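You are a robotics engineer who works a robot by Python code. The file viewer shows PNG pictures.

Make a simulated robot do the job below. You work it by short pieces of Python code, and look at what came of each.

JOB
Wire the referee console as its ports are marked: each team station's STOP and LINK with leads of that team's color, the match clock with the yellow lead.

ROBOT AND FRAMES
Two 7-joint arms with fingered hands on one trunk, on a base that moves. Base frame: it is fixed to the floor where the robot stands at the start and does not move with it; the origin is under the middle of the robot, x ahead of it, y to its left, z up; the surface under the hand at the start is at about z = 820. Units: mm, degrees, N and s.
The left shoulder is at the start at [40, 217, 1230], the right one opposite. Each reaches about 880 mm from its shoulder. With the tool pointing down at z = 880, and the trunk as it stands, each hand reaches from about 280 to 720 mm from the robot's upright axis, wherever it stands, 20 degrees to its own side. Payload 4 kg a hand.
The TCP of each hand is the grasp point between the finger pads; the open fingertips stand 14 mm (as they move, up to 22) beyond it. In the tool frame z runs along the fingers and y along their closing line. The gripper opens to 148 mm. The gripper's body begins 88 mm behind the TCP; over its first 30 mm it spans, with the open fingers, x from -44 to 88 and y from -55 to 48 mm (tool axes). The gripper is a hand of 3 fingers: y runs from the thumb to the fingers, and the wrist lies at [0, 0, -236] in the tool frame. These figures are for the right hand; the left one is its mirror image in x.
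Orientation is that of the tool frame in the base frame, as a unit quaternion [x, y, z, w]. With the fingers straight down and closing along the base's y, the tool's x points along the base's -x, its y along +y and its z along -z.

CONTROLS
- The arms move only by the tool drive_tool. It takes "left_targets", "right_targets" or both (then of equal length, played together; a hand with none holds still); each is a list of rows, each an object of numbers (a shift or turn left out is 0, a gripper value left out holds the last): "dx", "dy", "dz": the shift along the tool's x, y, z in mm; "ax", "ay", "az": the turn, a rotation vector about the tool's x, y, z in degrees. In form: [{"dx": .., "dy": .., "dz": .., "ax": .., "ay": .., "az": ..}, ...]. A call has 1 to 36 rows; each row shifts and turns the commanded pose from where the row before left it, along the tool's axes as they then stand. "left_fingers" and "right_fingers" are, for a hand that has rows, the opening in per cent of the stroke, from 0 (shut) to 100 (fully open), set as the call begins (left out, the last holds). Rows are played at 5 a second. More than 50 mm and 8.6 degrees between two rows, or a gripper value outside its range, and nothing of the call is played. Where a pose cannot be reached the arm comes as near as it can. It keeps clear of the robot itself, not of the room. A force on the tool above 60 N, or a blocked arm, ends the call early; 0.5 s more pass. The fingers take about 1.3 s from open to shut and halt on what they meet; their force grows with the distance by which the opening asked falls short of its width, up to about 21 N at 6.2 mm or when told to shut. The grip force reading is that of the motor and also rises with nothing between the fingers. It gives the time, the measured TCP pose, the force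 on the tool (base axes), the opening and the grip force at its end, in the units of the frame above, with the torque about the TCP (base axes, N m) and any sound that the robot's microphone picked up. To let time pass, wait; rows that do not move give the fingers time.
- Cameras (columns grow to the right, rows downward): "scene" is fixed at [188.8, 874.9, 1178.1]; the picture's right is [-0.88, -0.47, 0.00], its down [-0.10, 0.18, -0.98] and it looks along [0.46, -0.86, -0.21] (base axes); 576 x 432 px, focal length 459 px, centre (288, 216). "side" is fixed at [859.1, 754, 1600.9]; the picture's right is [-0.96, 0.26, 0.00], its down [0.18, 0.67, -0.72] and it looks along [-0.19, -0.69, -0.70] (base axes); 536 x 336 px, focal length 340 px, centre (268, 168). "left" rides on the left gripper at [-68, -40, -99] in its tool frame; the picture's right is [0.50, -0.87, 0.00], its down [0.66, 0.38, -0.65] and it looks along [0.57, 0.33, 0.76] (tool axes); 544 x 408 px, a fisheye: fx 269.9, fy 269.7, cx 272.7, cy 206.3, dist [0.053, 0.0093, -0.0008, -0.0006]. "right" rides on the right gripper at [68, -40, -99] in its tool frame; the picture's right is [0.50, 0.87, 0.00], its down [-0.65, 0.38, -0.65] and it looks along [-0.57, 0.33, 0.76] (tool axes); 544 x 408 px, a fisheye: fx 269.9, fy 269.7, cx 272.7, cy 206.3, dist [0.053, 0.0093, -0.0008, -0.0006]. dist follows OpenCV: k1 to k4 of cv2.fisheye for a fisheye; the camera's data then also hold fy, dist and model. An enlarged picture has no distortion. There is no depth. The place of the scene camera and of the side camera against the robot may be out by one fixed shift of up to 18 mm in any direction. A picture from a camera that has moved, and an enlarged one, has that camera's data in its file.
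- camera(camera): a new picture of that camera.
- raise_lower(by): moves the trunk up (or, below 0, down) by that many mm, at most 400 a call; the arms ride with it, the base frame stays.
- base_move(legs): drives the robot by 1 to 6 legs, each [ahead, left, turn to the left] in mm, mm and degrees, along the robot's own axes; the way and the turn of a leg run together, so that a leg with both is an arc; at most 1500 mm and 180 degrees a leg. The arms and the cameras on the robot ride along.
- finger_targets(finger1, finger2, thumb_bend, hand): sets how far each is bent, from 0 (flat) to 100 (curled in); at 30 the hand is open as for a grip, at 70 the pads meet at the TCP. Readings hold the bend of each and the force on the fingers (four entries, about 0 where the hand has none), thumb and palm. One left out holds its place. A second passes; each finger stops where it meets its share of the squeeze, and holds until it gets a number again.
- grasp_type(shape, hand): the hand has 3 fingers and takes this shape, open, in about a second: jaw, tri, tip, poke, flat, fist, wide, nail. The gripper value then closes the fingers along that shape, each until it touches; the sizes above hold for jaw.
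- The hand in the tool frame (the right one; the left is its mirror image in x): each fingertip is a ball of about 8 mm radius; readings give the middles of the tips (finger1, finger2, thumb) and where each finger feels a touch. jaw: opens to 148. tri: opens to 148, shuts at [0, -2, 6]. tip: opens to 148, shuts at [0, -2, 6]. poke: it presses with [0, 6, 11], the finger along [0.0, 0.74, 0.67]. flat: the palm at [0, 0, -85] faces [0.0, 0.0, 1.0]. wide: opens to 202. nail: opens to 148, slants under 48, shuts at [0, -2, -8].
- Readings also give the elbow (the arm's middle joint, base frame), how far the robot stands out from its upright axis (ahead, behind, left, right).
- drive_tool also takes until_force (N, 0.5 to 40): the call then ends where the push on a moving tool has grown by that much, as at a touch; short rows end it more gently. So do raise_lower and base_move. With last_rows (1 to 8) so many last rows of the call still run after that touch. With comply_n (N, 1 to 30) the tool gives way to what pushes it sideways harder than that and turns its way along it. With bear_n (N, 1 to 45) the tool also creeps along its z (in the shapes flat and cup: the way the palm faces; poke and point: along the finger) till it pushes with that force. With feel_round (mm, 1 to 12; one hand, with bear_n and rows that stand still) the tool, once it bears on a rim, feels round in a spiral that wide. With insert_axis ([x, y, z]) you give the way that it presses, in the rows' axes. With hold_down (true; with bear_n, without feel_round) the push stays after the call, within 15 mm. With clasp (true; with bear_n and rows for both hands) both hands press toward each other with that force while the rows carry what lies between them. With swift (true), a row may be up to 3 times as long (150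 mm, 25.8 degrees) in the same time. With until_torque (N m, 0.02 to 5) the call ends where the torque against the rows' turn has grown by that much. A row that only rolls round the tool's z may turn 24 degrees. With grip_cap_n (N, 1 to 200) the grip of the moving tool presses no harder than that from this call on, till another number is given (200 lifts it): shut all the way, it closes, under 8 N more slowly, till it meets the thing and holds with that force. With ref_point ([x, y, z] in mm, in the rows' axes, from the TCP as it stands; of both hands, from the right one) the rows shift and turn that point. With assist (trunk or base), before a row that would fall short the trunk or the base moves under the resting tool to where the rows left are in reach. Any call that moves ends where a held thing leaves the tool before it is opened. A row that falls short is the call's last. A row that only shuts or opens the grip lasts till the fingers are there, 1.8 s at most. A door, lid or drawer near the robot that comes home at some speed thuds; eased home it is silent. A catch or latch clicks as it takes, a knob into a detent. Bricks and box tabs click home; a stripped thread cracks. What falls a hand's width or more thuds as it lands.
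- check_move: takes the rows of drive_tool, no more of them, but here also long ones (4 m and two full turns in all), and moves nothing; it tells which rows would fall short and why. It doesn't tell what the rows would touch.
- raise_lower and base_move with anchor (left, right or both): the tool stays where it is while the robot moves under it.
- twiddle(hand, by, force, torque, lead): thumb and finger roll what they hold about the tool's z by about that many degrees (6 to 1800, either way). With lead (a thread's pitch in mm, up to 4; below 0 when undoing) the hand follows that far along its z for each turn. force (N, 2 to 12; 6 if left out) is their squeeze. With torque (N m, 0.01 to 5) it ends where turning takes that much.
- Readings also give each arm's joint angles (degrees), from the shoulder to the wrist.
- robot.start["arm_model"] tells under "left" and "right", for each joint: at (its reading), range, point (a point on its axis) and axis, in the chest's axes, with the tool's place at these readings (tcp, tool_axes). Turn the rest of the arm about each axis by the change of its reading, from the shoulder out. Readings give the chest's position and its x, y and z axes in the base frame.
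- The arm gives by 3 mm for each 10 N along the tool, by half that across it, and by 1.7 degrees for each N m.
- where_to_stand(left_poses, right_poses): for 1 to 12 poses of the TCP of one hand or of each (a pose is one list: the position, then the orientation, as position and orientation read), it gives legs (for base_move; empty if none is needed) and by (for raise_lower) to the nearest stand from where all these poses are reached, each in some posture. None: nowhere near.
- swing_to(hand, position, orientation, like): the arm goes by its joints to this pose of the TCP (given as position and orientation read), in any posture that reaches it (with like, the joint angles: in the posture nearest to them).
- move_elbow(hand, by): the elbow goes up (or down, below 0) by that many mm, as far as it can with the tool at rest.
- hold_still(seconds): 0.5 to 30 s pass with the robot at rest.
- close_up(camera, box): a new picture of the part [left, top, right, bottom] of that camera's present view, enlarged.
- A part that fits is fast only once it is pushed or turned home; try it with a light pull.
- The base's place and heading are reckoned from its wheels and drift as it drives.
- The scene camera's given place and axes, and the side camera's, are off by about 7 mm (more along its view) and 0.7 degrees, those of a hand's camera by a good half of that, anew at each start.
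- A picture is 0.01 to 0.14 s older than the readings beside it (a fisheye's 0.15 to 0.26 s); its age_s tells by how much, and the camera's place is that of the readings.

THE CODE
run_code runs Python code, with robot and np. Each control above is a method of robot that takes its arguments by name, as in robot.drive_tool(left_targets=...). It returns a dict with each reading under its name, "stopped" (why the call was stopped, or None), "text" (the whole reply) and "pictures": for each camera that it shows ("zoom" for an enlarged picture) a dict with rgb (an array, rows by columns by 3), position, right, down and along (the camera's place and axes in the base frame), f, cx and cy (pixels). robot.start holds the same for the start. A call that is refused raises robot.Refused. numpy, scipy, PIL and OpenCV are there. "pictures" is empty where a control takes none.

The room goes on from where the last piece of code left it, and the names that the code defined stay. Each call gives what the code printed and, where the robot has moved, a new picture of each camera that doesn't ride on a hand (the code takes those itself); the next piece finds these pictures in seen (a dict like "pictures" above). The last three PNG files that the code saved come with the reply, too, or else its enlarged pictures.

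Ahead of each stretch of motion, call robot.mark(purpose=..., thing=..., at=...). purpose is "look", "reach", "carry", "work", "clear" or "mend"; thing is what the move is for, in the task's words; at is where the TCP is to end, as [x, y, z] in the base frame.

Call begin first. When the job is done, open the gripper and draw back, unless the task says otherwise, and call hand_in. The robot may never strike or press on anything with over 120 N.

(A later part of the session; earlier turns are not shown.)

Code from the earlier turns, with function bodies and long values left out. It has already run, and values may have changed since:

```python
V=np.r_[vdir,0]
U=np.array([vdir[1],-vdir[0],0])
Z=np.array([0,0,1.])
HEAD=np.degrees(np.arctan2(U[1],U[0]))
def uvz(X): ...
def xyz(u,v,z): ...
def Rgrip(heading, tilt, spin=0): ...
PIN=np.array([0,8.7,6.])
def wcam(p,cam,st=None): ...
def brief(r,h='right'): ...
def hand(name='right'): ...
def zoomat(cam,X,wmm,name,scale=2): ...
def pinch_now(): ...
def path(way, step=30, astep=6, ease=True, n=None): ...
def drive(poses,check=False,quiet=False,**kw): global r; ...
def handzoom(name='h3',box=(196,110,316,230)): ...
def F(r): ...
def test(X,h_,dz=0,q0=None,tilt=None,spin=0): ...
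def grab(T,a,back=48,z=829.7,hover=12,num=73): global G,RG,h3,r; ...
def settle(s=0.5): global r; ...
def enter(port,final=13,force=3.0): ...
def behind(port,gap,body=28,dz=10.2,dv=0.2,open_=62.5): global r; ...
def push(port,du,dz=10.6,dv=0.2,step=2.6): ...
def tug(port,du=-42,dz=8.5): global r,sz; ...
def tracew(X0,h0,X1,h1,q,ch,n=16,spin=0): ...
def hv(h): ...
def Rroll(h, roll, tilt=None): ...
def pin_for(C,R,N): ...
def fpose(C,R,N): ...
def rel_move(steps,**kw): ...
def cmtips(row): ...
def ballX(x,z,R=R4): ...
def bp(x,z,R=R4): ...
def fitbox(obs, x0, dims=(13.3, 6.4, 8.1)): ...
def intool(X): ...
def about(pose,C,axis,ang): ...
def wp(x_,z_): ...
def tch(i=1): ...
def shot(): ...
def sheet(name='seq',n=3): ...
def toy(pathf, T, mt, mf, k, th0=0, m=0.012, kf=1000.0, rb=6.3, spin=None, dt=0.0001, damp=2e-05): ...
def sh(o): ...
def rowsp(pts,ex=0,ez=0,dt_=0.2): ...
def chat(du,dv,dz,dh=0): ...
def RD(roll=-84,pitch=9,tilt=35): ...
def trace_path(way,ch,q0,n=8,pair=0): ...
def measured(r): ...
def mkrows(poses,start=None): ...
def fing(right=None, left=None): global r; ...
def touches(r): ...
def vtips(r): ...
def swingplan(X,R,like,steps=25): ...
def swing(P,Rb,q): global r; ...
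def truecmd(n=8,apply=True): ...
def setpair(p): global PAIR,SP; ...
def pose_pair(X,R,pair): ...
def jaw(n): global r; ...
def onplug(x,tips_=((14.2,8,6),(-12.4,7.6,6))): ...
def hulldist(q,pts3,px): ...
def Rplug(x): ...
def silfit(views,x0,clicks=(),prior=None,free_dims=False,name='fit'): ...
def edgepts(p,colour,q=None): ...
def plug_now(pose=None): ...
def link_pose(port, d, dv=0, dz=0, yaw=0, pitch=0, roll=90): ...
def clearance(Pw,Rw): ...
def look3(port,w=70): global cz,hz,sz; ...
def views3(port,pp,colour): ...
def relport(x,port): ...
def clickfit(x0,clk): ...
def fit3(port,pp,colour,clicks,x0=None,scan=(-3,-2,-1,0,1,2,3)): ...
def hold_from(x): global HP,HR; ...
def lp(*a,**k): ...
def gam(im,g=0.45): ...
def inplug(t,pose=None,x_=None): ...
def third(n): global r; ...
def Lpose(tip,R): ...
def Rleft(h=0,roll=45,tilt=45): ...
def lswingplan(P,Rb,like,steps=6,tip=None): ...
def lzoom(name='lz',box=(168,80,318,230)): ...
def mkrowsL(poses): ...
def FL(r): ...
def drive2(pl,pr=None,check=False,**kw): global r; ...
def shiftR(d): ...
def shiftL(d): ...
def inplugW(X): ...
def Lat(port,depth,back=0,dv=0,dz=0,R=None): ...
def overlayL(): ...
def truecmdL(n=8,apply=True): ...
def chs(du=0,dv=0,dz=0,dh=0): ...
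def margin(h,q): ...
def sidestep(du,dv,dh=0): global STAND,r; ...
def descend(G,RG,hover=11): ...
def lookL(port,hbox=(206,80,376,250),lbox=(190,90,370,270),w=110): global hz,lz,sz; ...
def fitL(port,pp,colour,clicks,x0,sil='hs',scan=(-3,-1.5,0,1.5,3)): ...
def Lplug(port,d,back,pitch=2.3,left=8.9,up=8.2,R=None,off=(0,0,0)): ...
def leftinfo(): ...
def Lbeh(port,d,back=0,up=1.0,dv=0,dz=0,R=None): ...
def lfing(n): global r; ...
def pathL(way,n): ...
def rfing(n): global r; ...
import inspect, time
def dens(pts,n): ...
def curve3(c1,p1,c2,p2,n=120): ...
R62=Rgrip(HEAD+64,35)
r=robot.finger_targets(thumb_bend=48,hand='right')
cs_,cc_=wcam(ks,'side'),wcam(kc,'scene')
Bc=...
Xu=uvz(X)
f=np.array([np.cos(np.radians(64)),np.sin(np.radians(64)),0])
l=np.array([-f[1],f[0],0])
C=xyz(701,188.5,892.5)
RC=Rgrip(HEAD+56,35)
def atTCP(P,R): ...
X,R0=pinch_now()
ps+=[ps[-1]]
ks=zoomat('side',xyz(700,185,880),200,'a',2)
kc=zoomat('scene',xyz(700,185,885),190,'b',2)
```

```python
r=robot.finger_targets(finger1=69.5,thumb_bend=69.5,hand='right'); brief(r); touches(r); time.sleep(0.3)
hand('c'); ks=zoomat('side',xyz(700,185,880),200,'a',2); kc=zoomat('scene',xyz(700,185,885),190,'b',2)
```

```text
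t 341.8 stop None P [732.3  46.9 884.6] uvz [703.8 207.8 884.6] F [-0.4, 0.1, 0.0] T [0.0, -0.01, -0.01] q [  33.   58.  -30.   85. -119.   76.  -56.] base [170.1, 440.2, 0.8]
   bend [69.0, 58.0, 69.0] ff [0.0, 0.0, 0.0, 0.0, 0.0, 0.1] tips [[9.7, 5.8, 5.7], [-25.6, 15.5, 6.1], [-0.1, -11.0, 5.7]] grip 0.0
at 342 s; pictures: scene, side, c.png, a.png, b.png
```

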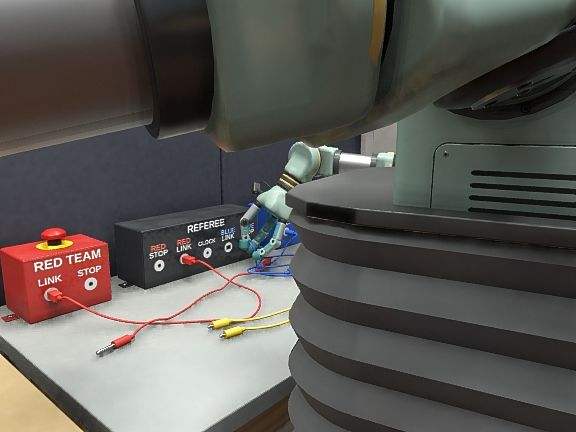

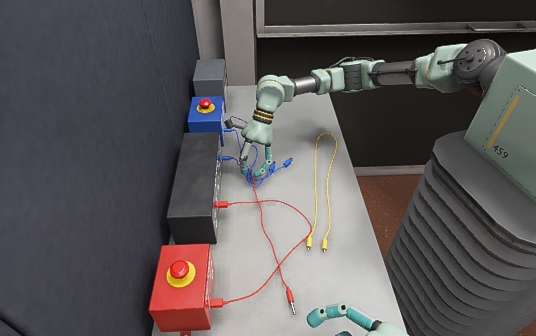

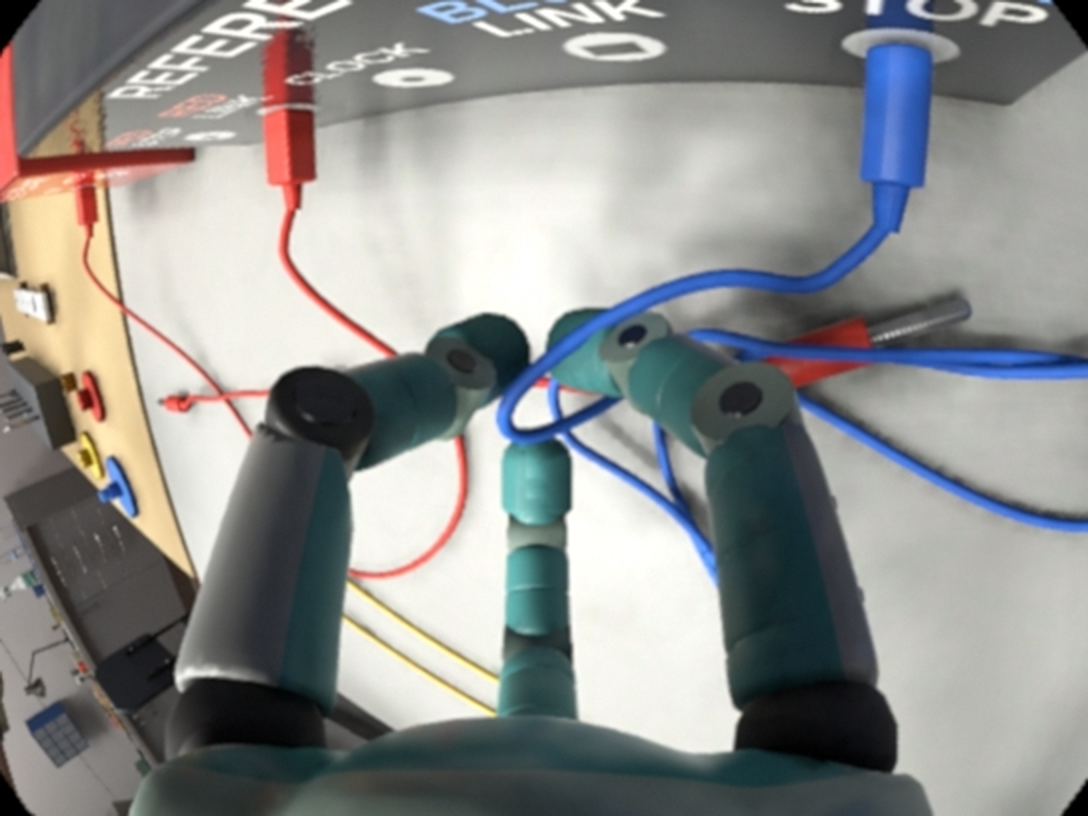

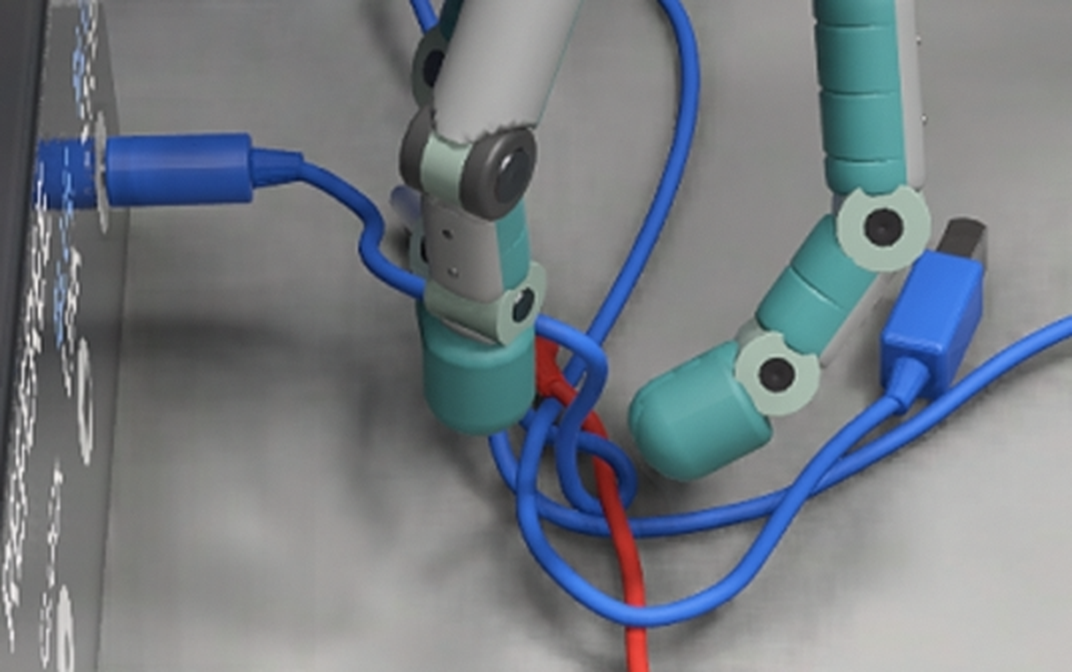

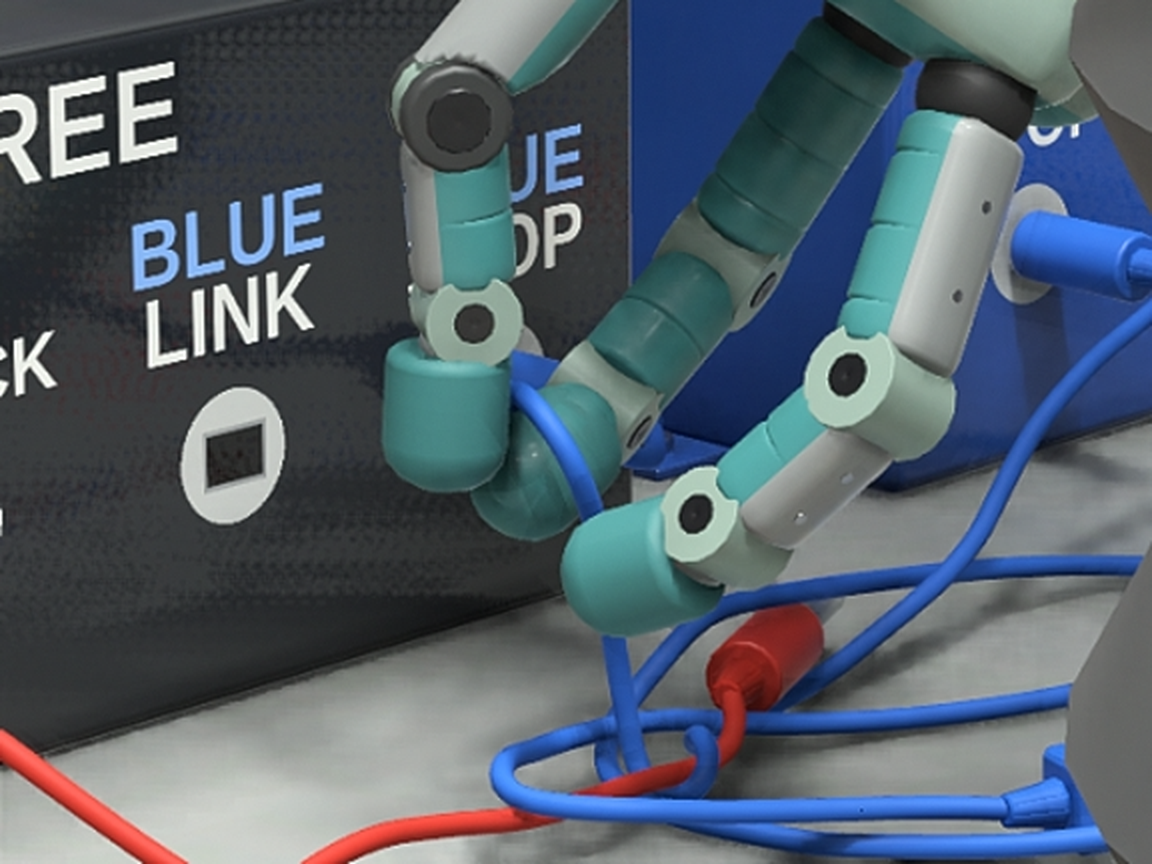

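```python
ps=path([(xyz(690,230,880),Rgrip(HEAD+58,35)),(xyz(678,285,885),Rgrip(HEAD+60,35))],step=6,ease=False); print(len(ps))
drive(ps,until_force=5.5); touches(r); F(r); time.sleep(0.3)
hand('c'); ks=zoomat('side',xyz(700,175,870),240,'a',2); kc=zoomat('scene',xyz(700,175,865),220,'b',2)
```

```text
17
t 343.0 stop stopped in row 4 (right hand): the held thing left the tool; the commanded pose is now the measured one P [731.5  56.4 887. ] uvz [700.9 216.9 887. ] F [0.1, 0.4, 1.1] T [0.02, 0.02, 0.0] q [  33.   58.  -30.   87. -120.   76.  -55.] base [170.1, 440.2, 0.8]
   bend [69.0, 58.0, 69.0] ff [0.1, 0.0, 0.0, 0.0, 0.0, 0.1] tips [[6.8, 5.1, 6.0], [-25.6, 15.5, 6.1], [-0.1, -11.0, 5.7]] grip 0.0
   > right joints allow a turn about the tool's z of: [250.0, -120.0]
   > stopped in row 4 (right hand): the held thing left the tool; the commanded pose is now the measured one
   pinch uvz [698.2 199.4 876.6] meas-cmd [  0.9 -88.2  -8.4] rot [ 0.2 -0.  -3.6]
   force u,v,z [0.  0.4 1.1]
at 343 s; pictures: scene, side, c.png, a.png, b.png
```

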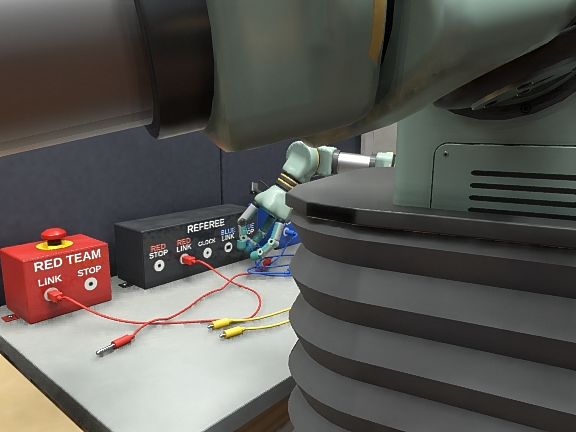

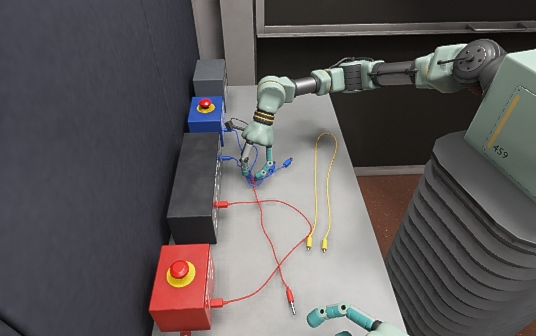

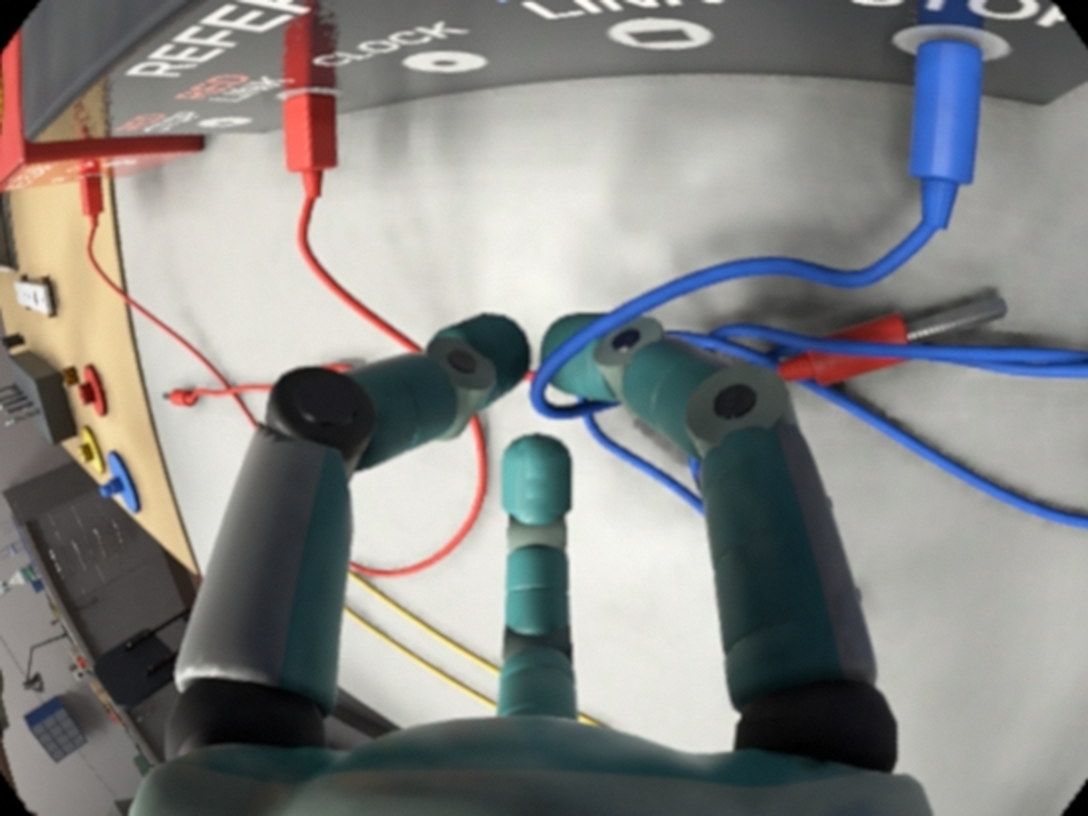

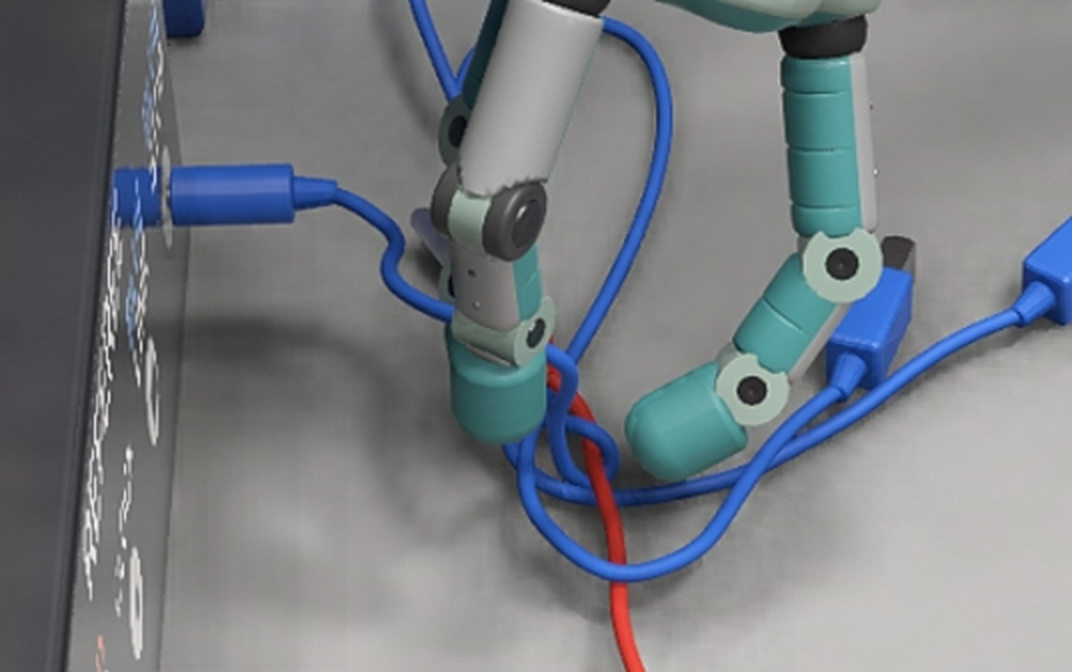

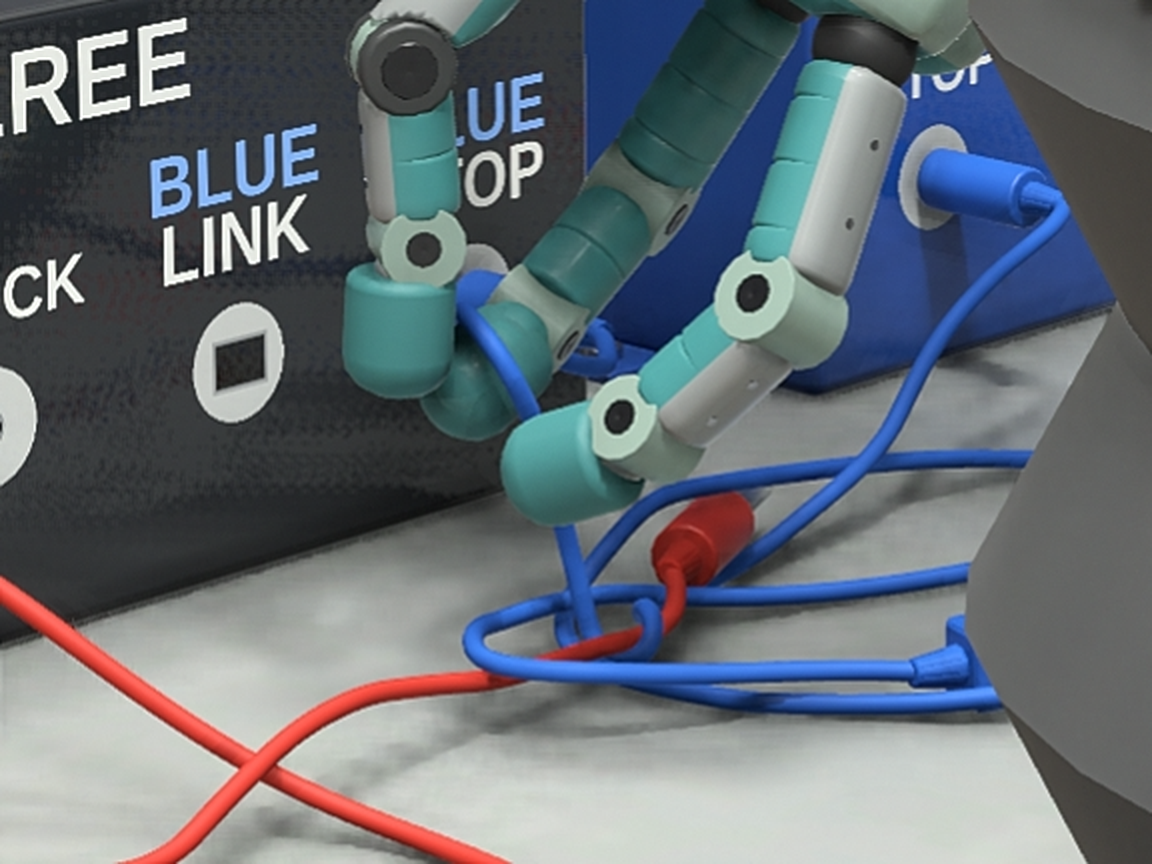

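```python
truecmd()
ps=path([(xyz(690,230,880),Rgrip(HEAD+58,35)),(xyz(678,285,885),Rgrip(HEAD+60,35))],step=6,ease=False); print(len(ps))
drive(ps,until_force=5.5); touches(r); F(r); time.sleep(0.3)
hand('c'); ks=zoomat('side',xyz(700,175,870),240,'a',2); kc=zoomat('scene',xyz(700,175,865),220,'b',2)
```

```text
true cmd - CMD [-0.7 -0.6 -0.1] sd 0.27
15
t 344.9 stop stopped in row 6 (right hand): the force on the tool changed by as much as was asked; the commanded pose now lies on the row's line, as far along as the tool got P [730.9  79.2 888.7] uvz [695.2 239.  888.7] F [0.8, -3.7, -1.9] T [0.0, 0.02, -0.07] q [  34.   57.  -32.   89. -122.   77.  -52.] base [170.1, 440.2, 0.8]
   bend [64.0, 58.0, 69.0] ff [0.0, 0.0, 0.1, 0.0, 0.0, 0.1] tips [[14.5, 9.9, 7.5], [-25.6, 15.5, 6.1], [-0.1, -11.0, 5.7]] grip 0.1
   > right joints allow a turn about the tool's z of: [250.0, -120.0]
   > stopped in row 6 (right hand): the force on the tool changed by as much as was asked; the commanded pose now lies on the row's line, as far along as the tool got
   pinch uvz [692.5 220.6 878.4] meas-cmd [  0.  -66.2  -6.6] rot [ 0.1  0.1 -2.5]
   force u,v,z [ 1.6 -3.4 -1.9]
at 345 s; pictures: scene, side, c.png, a.png, b.png
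```

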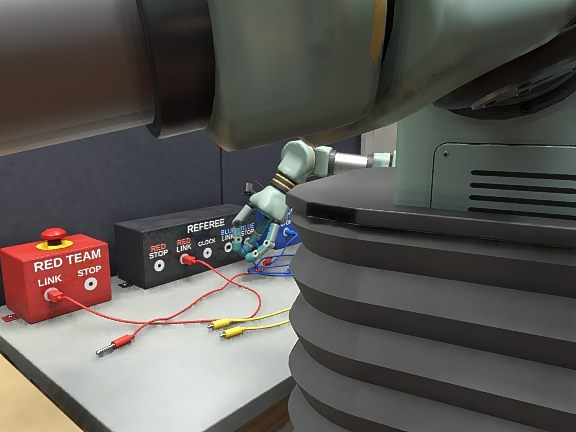

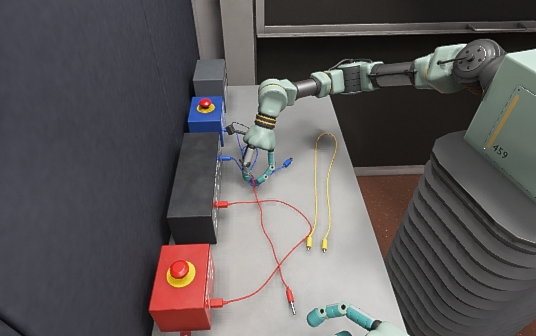

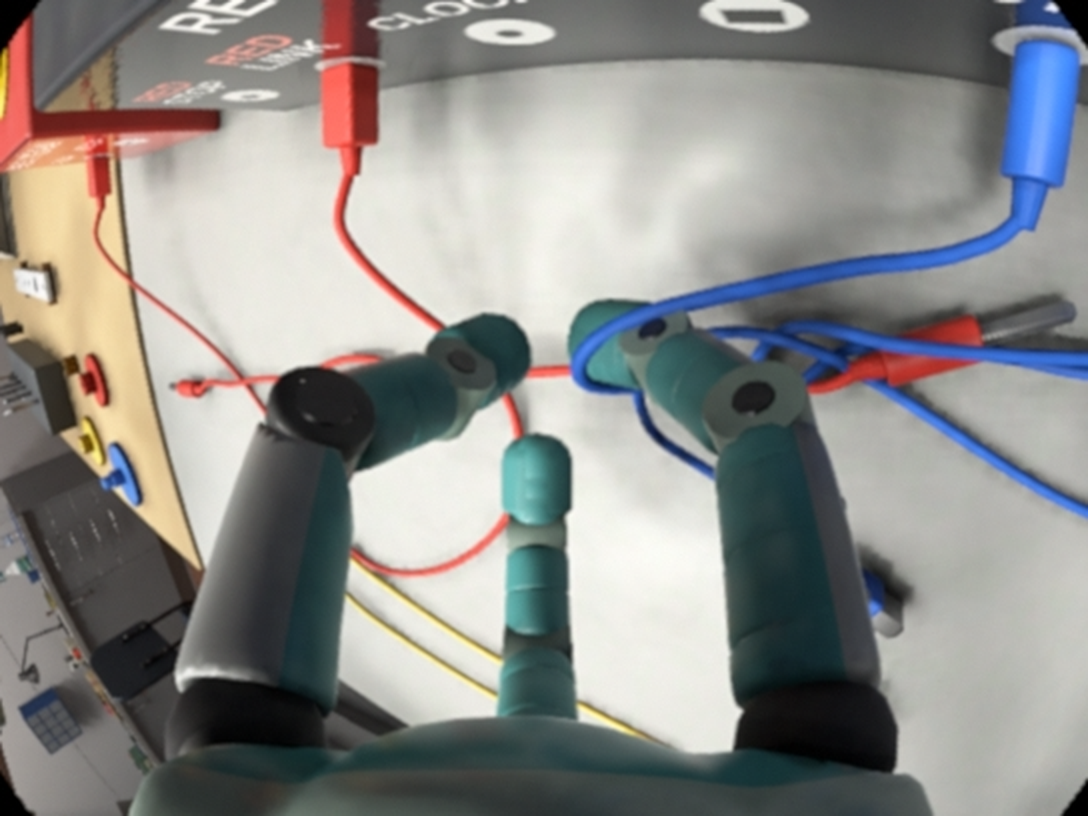

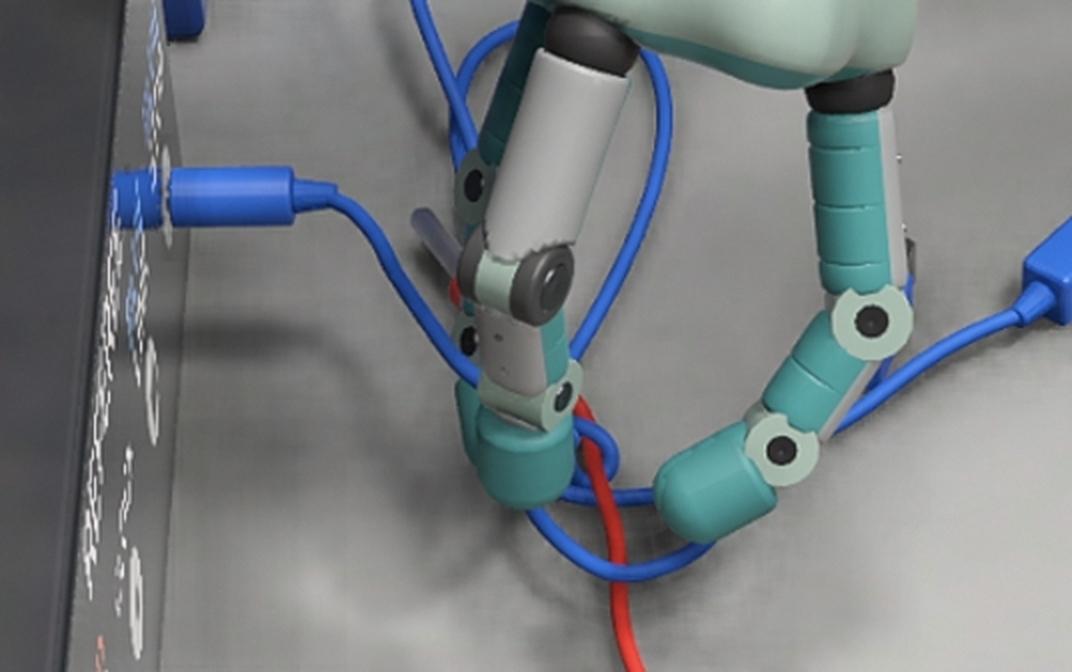

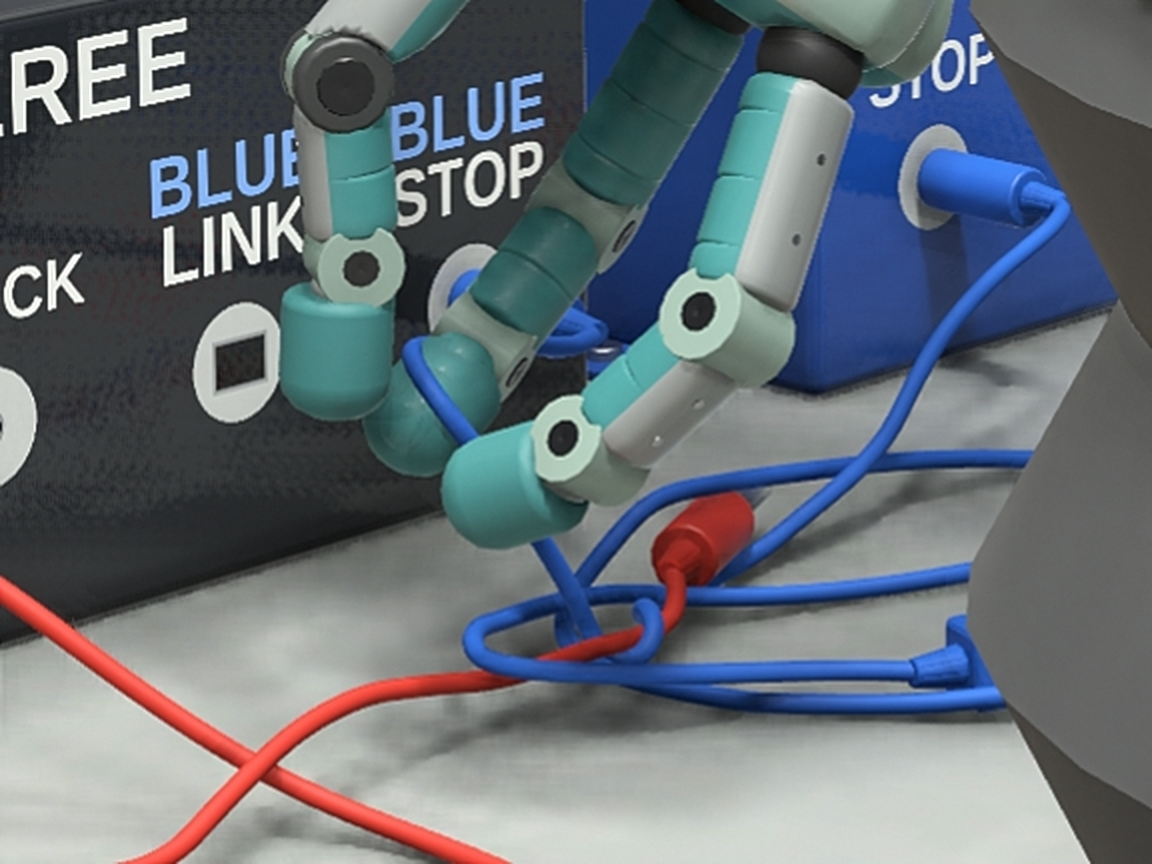

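```python
truecmd()
X,R0=pinch_now()
# the hook point stays about in place while the hand turns
Hk=X+R0@np.array([14,0,0])-hv(58)*8
R1=Rgrip(HEAD+88,35); X1=Hk-R1@np.array([14,0,0])+hv(88)*8
print(uvz(Hk),uvz(X1))
ps=path([(X1+V*8-Z*6,R1),(X1+V*45-Z*6,R1)],step=5,astep=5,ease=False); print(len(ps))
drive(ps,until_force=4.5); touches(r); F(r); time.sleep(0.3)
hand('c'); ks=zoomat('side',xyz(700,175,870),240,'a',2); kc=zoomat('scene',xyz(700,175,865),220,'b',2)
```

```text
true cmd - CMD [-0.9  0.2  0.5] sd 0.28
[699.2 206.5 878.8] [685.5 215.  878.8]
14
t 347.2 stop stopped in row 9 (right hand): the force on the tool changed by as much as was asked; the commanded pose now lies on the row's line, as far along as the tool got P [724.7  77.7 882.4] uvz [689.5 236.2 882.4] F [0.2, -4.0, -1.0] T [-0.02, -0.01, -0.18] q [  48.   54.  -44.   70. -111.   92.  -98.] base [170.1, 440.2, 0.9]
   bend [64.0, 58.0, 69.0] ff [0.0, 0.1, 0.0, 0.1, 0.0, 0.0] tips [[12.7, 12.1, 8.0], [-25.6, 15.5, 6.1], [-0.1, -11.0, 5.7]] grip 0.0
   > right joints allow a turn about the tool's z of: [290.0, -70.0]
   > stopped in row 9 (right hand): the force on the tool changed by as much as was asked; the commanded pose now lies on the row's line, as far along as the tool got
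   pinch uvz [687.7 216.7 872. ] meas-cmd [ -7.5 -42.5  -0.9] rot [-0.7 -0.  -0.8]
   force u,v,z [ 1.1 -3.9 -1. ]
at 347 s; pictures: scene, side, c.png, a.png, b.png
```

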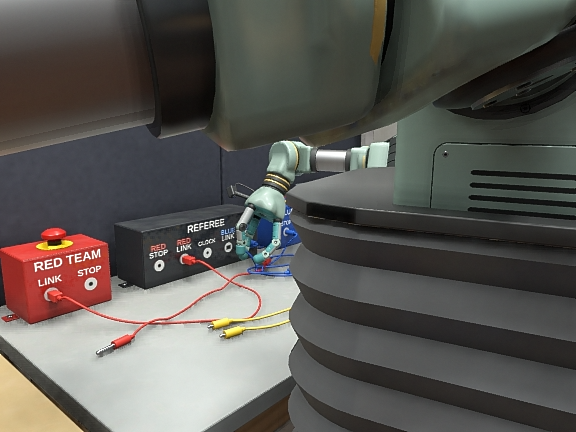

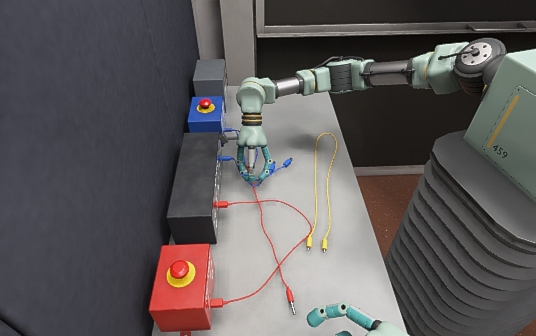

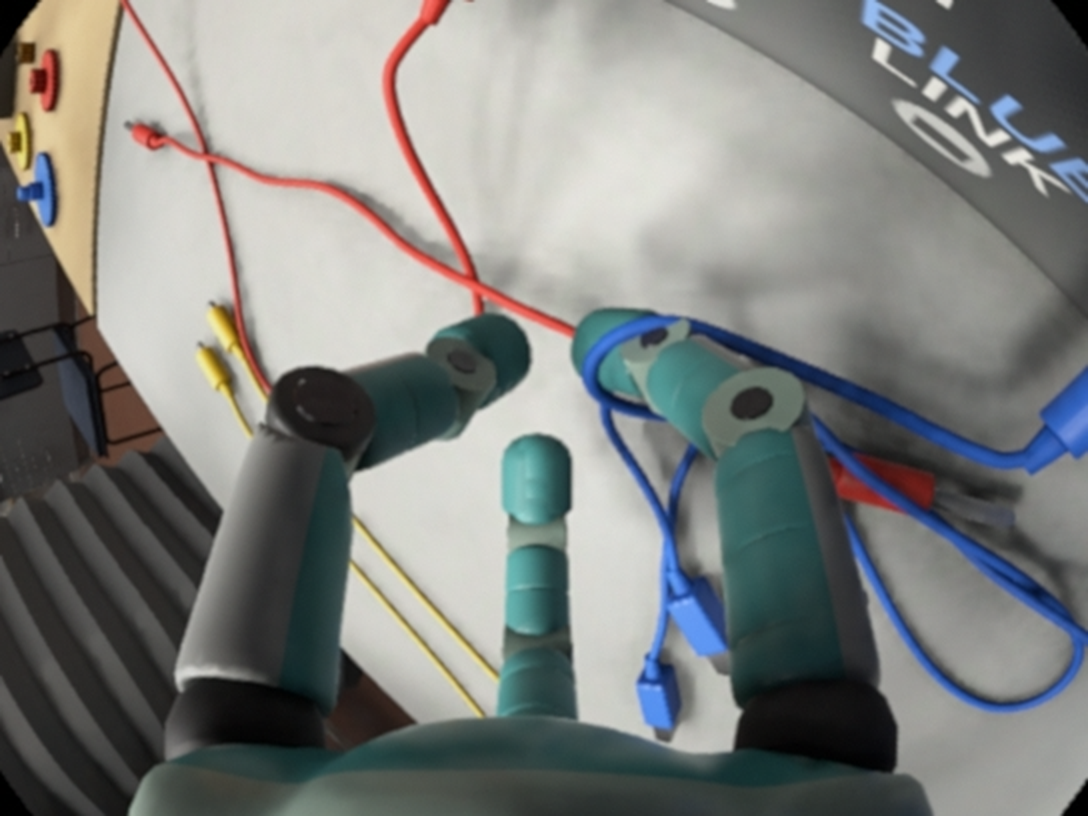

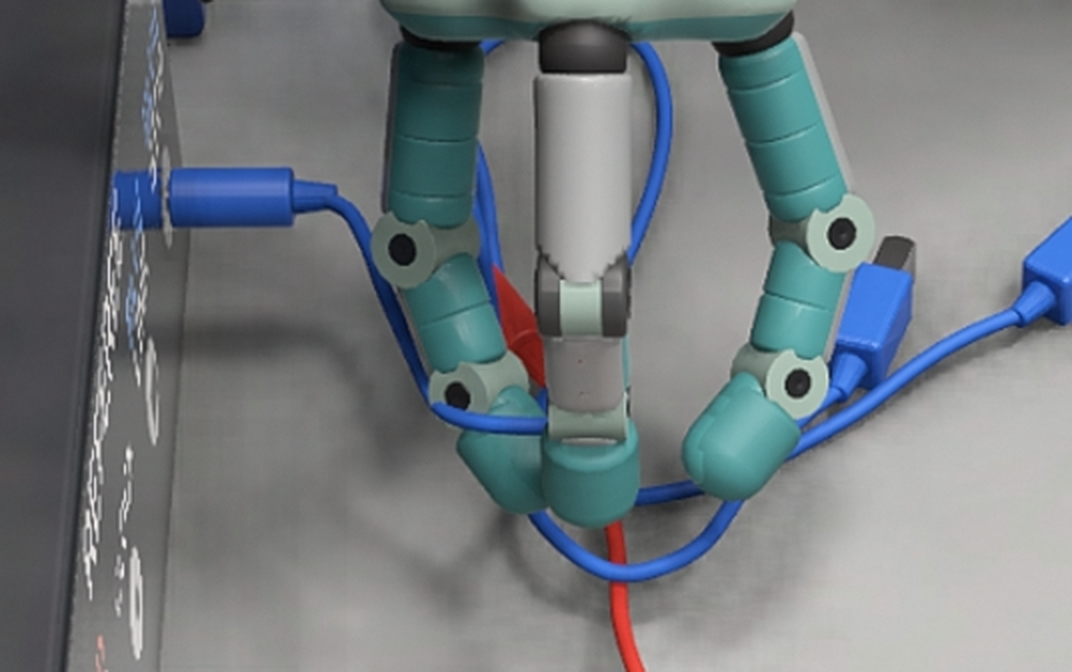

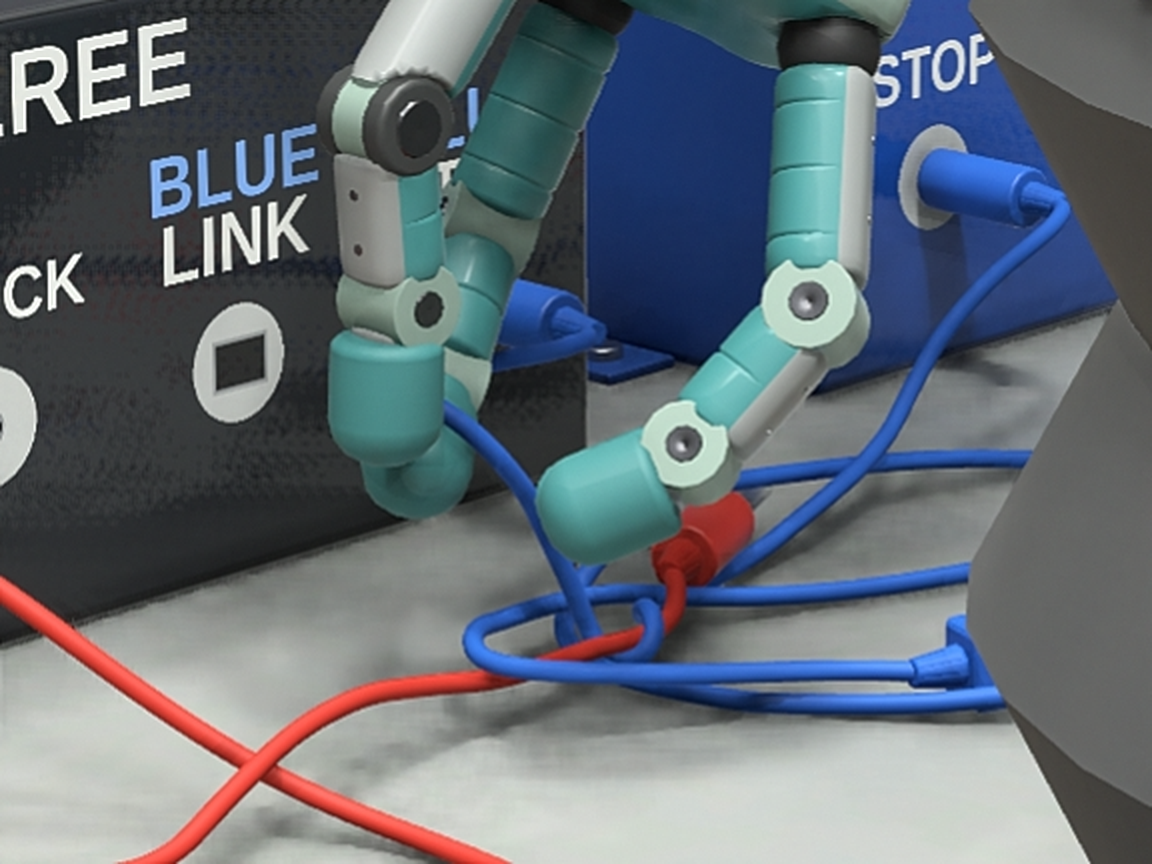

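```python
hz=handzoom('hz',(270,130,430,250)); X,Rw=pinch_now()
sz=zoomat('side',X+U*22-V*15+Z*5,80,'sz',2); cz=zoomat('scene',X+U*15-V*15,100,'cz',2)
```

```text
at 347 s; pictures: hz.png, sz.png, cz.png
```

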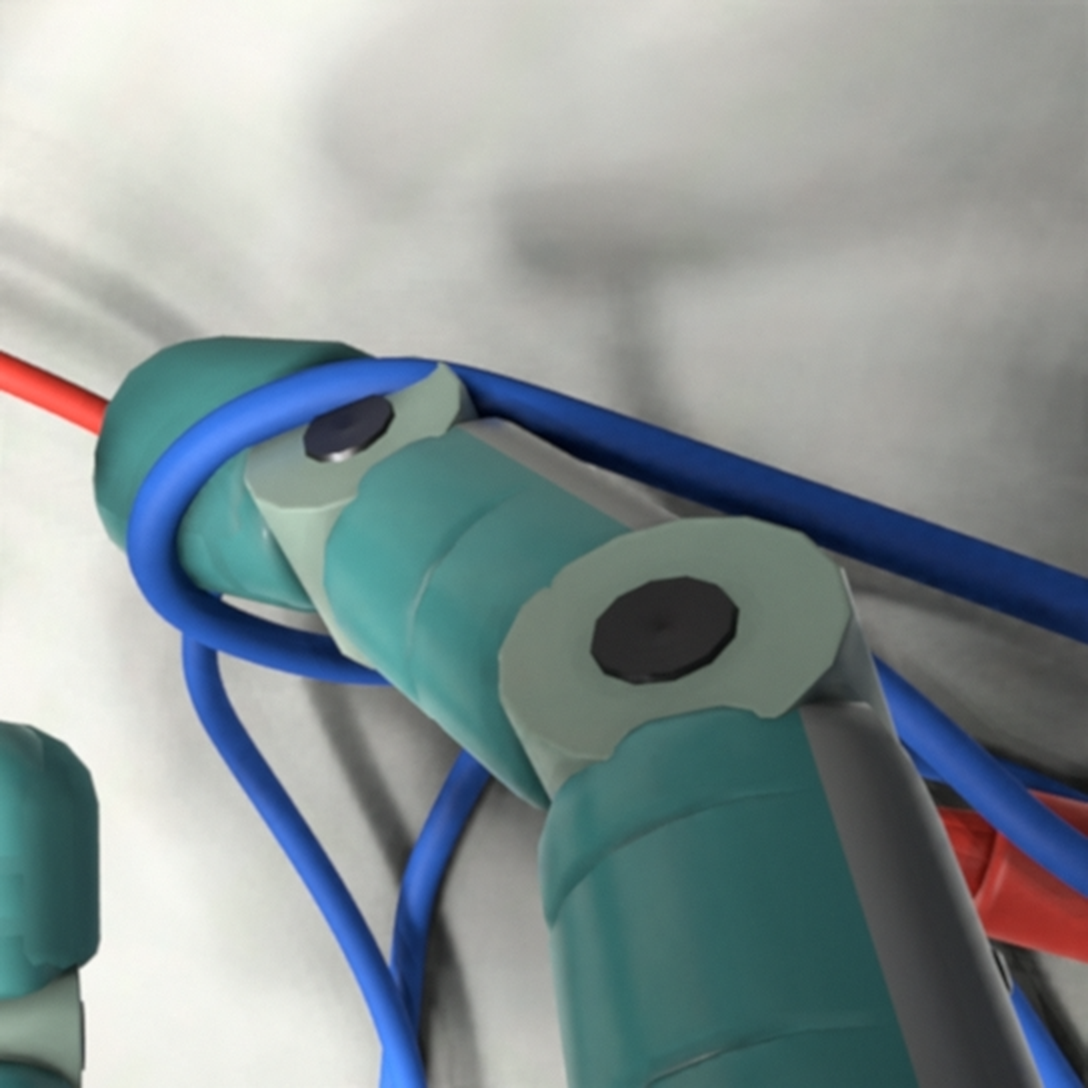

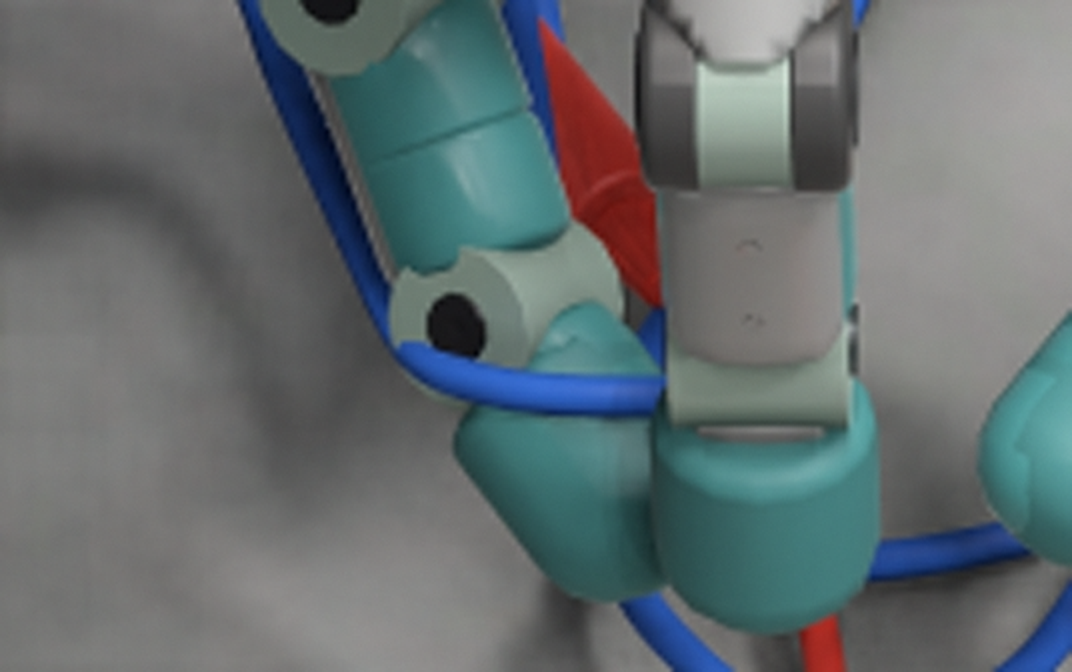

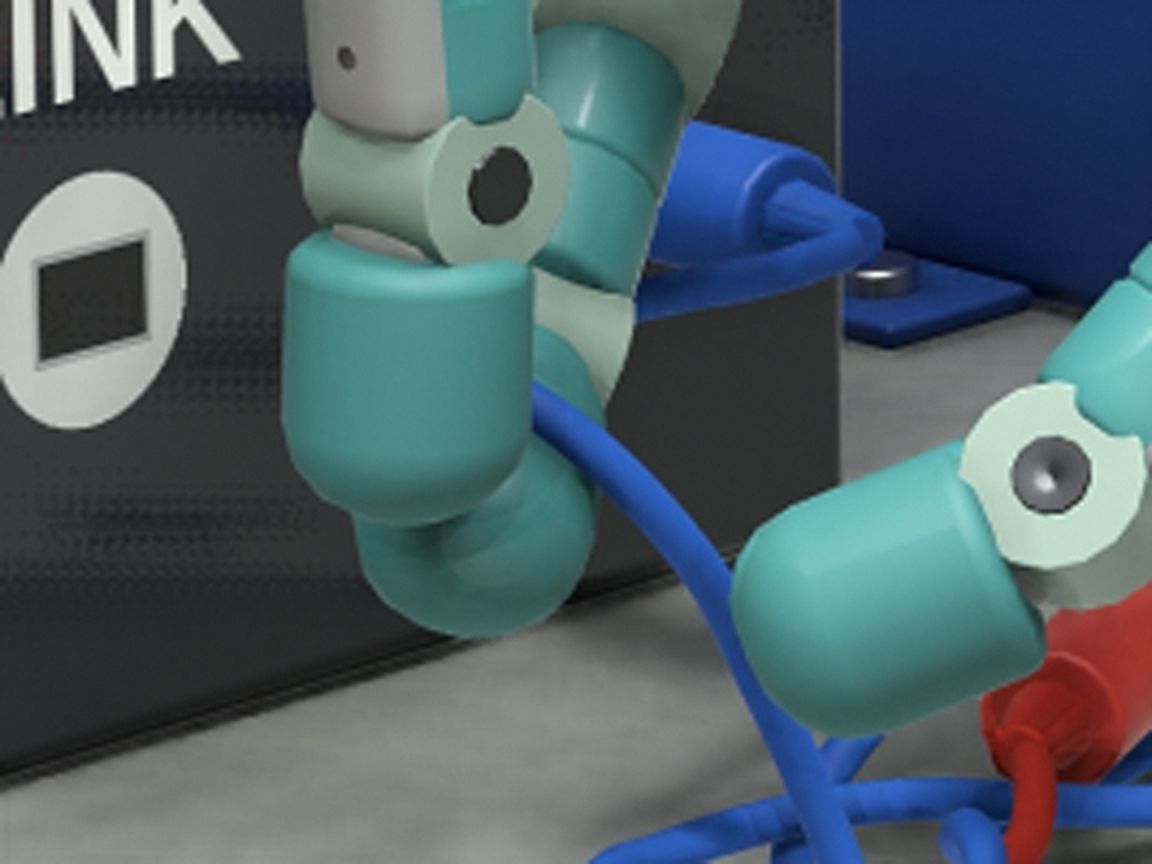

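```python
truecmd()
RV=Rgrip(HEAD+92,4)
X,R0=pinch_now()
ps=path([(X-V*10+U*3,R0),atTCP(xyz(692,194,880),RV)],step=6,astep=5); ps+=[ps[-1]]; print(len(ps))
drive(ps,check=True)
drive(ps,right_fingers=28); touches(r); F(r); time.sleep(0.3)
hand('c'); ks=zoomat('side',xyz(700,180,865),180,'a',2); kc=zoomat('scene',xyz(700,180,865),170,'b',2)
```

```text
true cmd - CMD [-1.7  2.1  1. ] sd 0.34
11
check: every row is in reach
right fingertips at the last pose, as now bent (base frame): [[733.0, 38.0, 871.0], [695.0, 41.0, 873.0], [725.0, 61.0, 875.0]]
t 349.9 stop None P [724.5  50.4 879.5] uvz [695.4 209.5 879.5] F [0.1, -0.6, -0.5] T [0.04, -0.02, 0.01] q [  64.   51.  -65.   75. -136.  105.  -92.] base [170.1, 440.2, 0.8]
   bend [59.0, 59.0, 59.0] ff [0.0, 0.1, 0.0, 0.1, 0.0, 0.0] tips [[24.8, 14.1, 5.9], [-23.0, 14.4, 6.1], [0.3, -28.1, 6.1]] grip 0.1
   > right joints allow a turn about the tool's z of: [280.0, -80.0]
   pinch uvz [694.8 186.5 873. ] meas-cmd [ 2.5  0.2 -0.4] rot [ 0.4 -0.   1.2]
   force u,v,z [ 0.2 -0.6 -0.5]
at 350 s; pictures: scene, side, c.png, a.png, b.png
```

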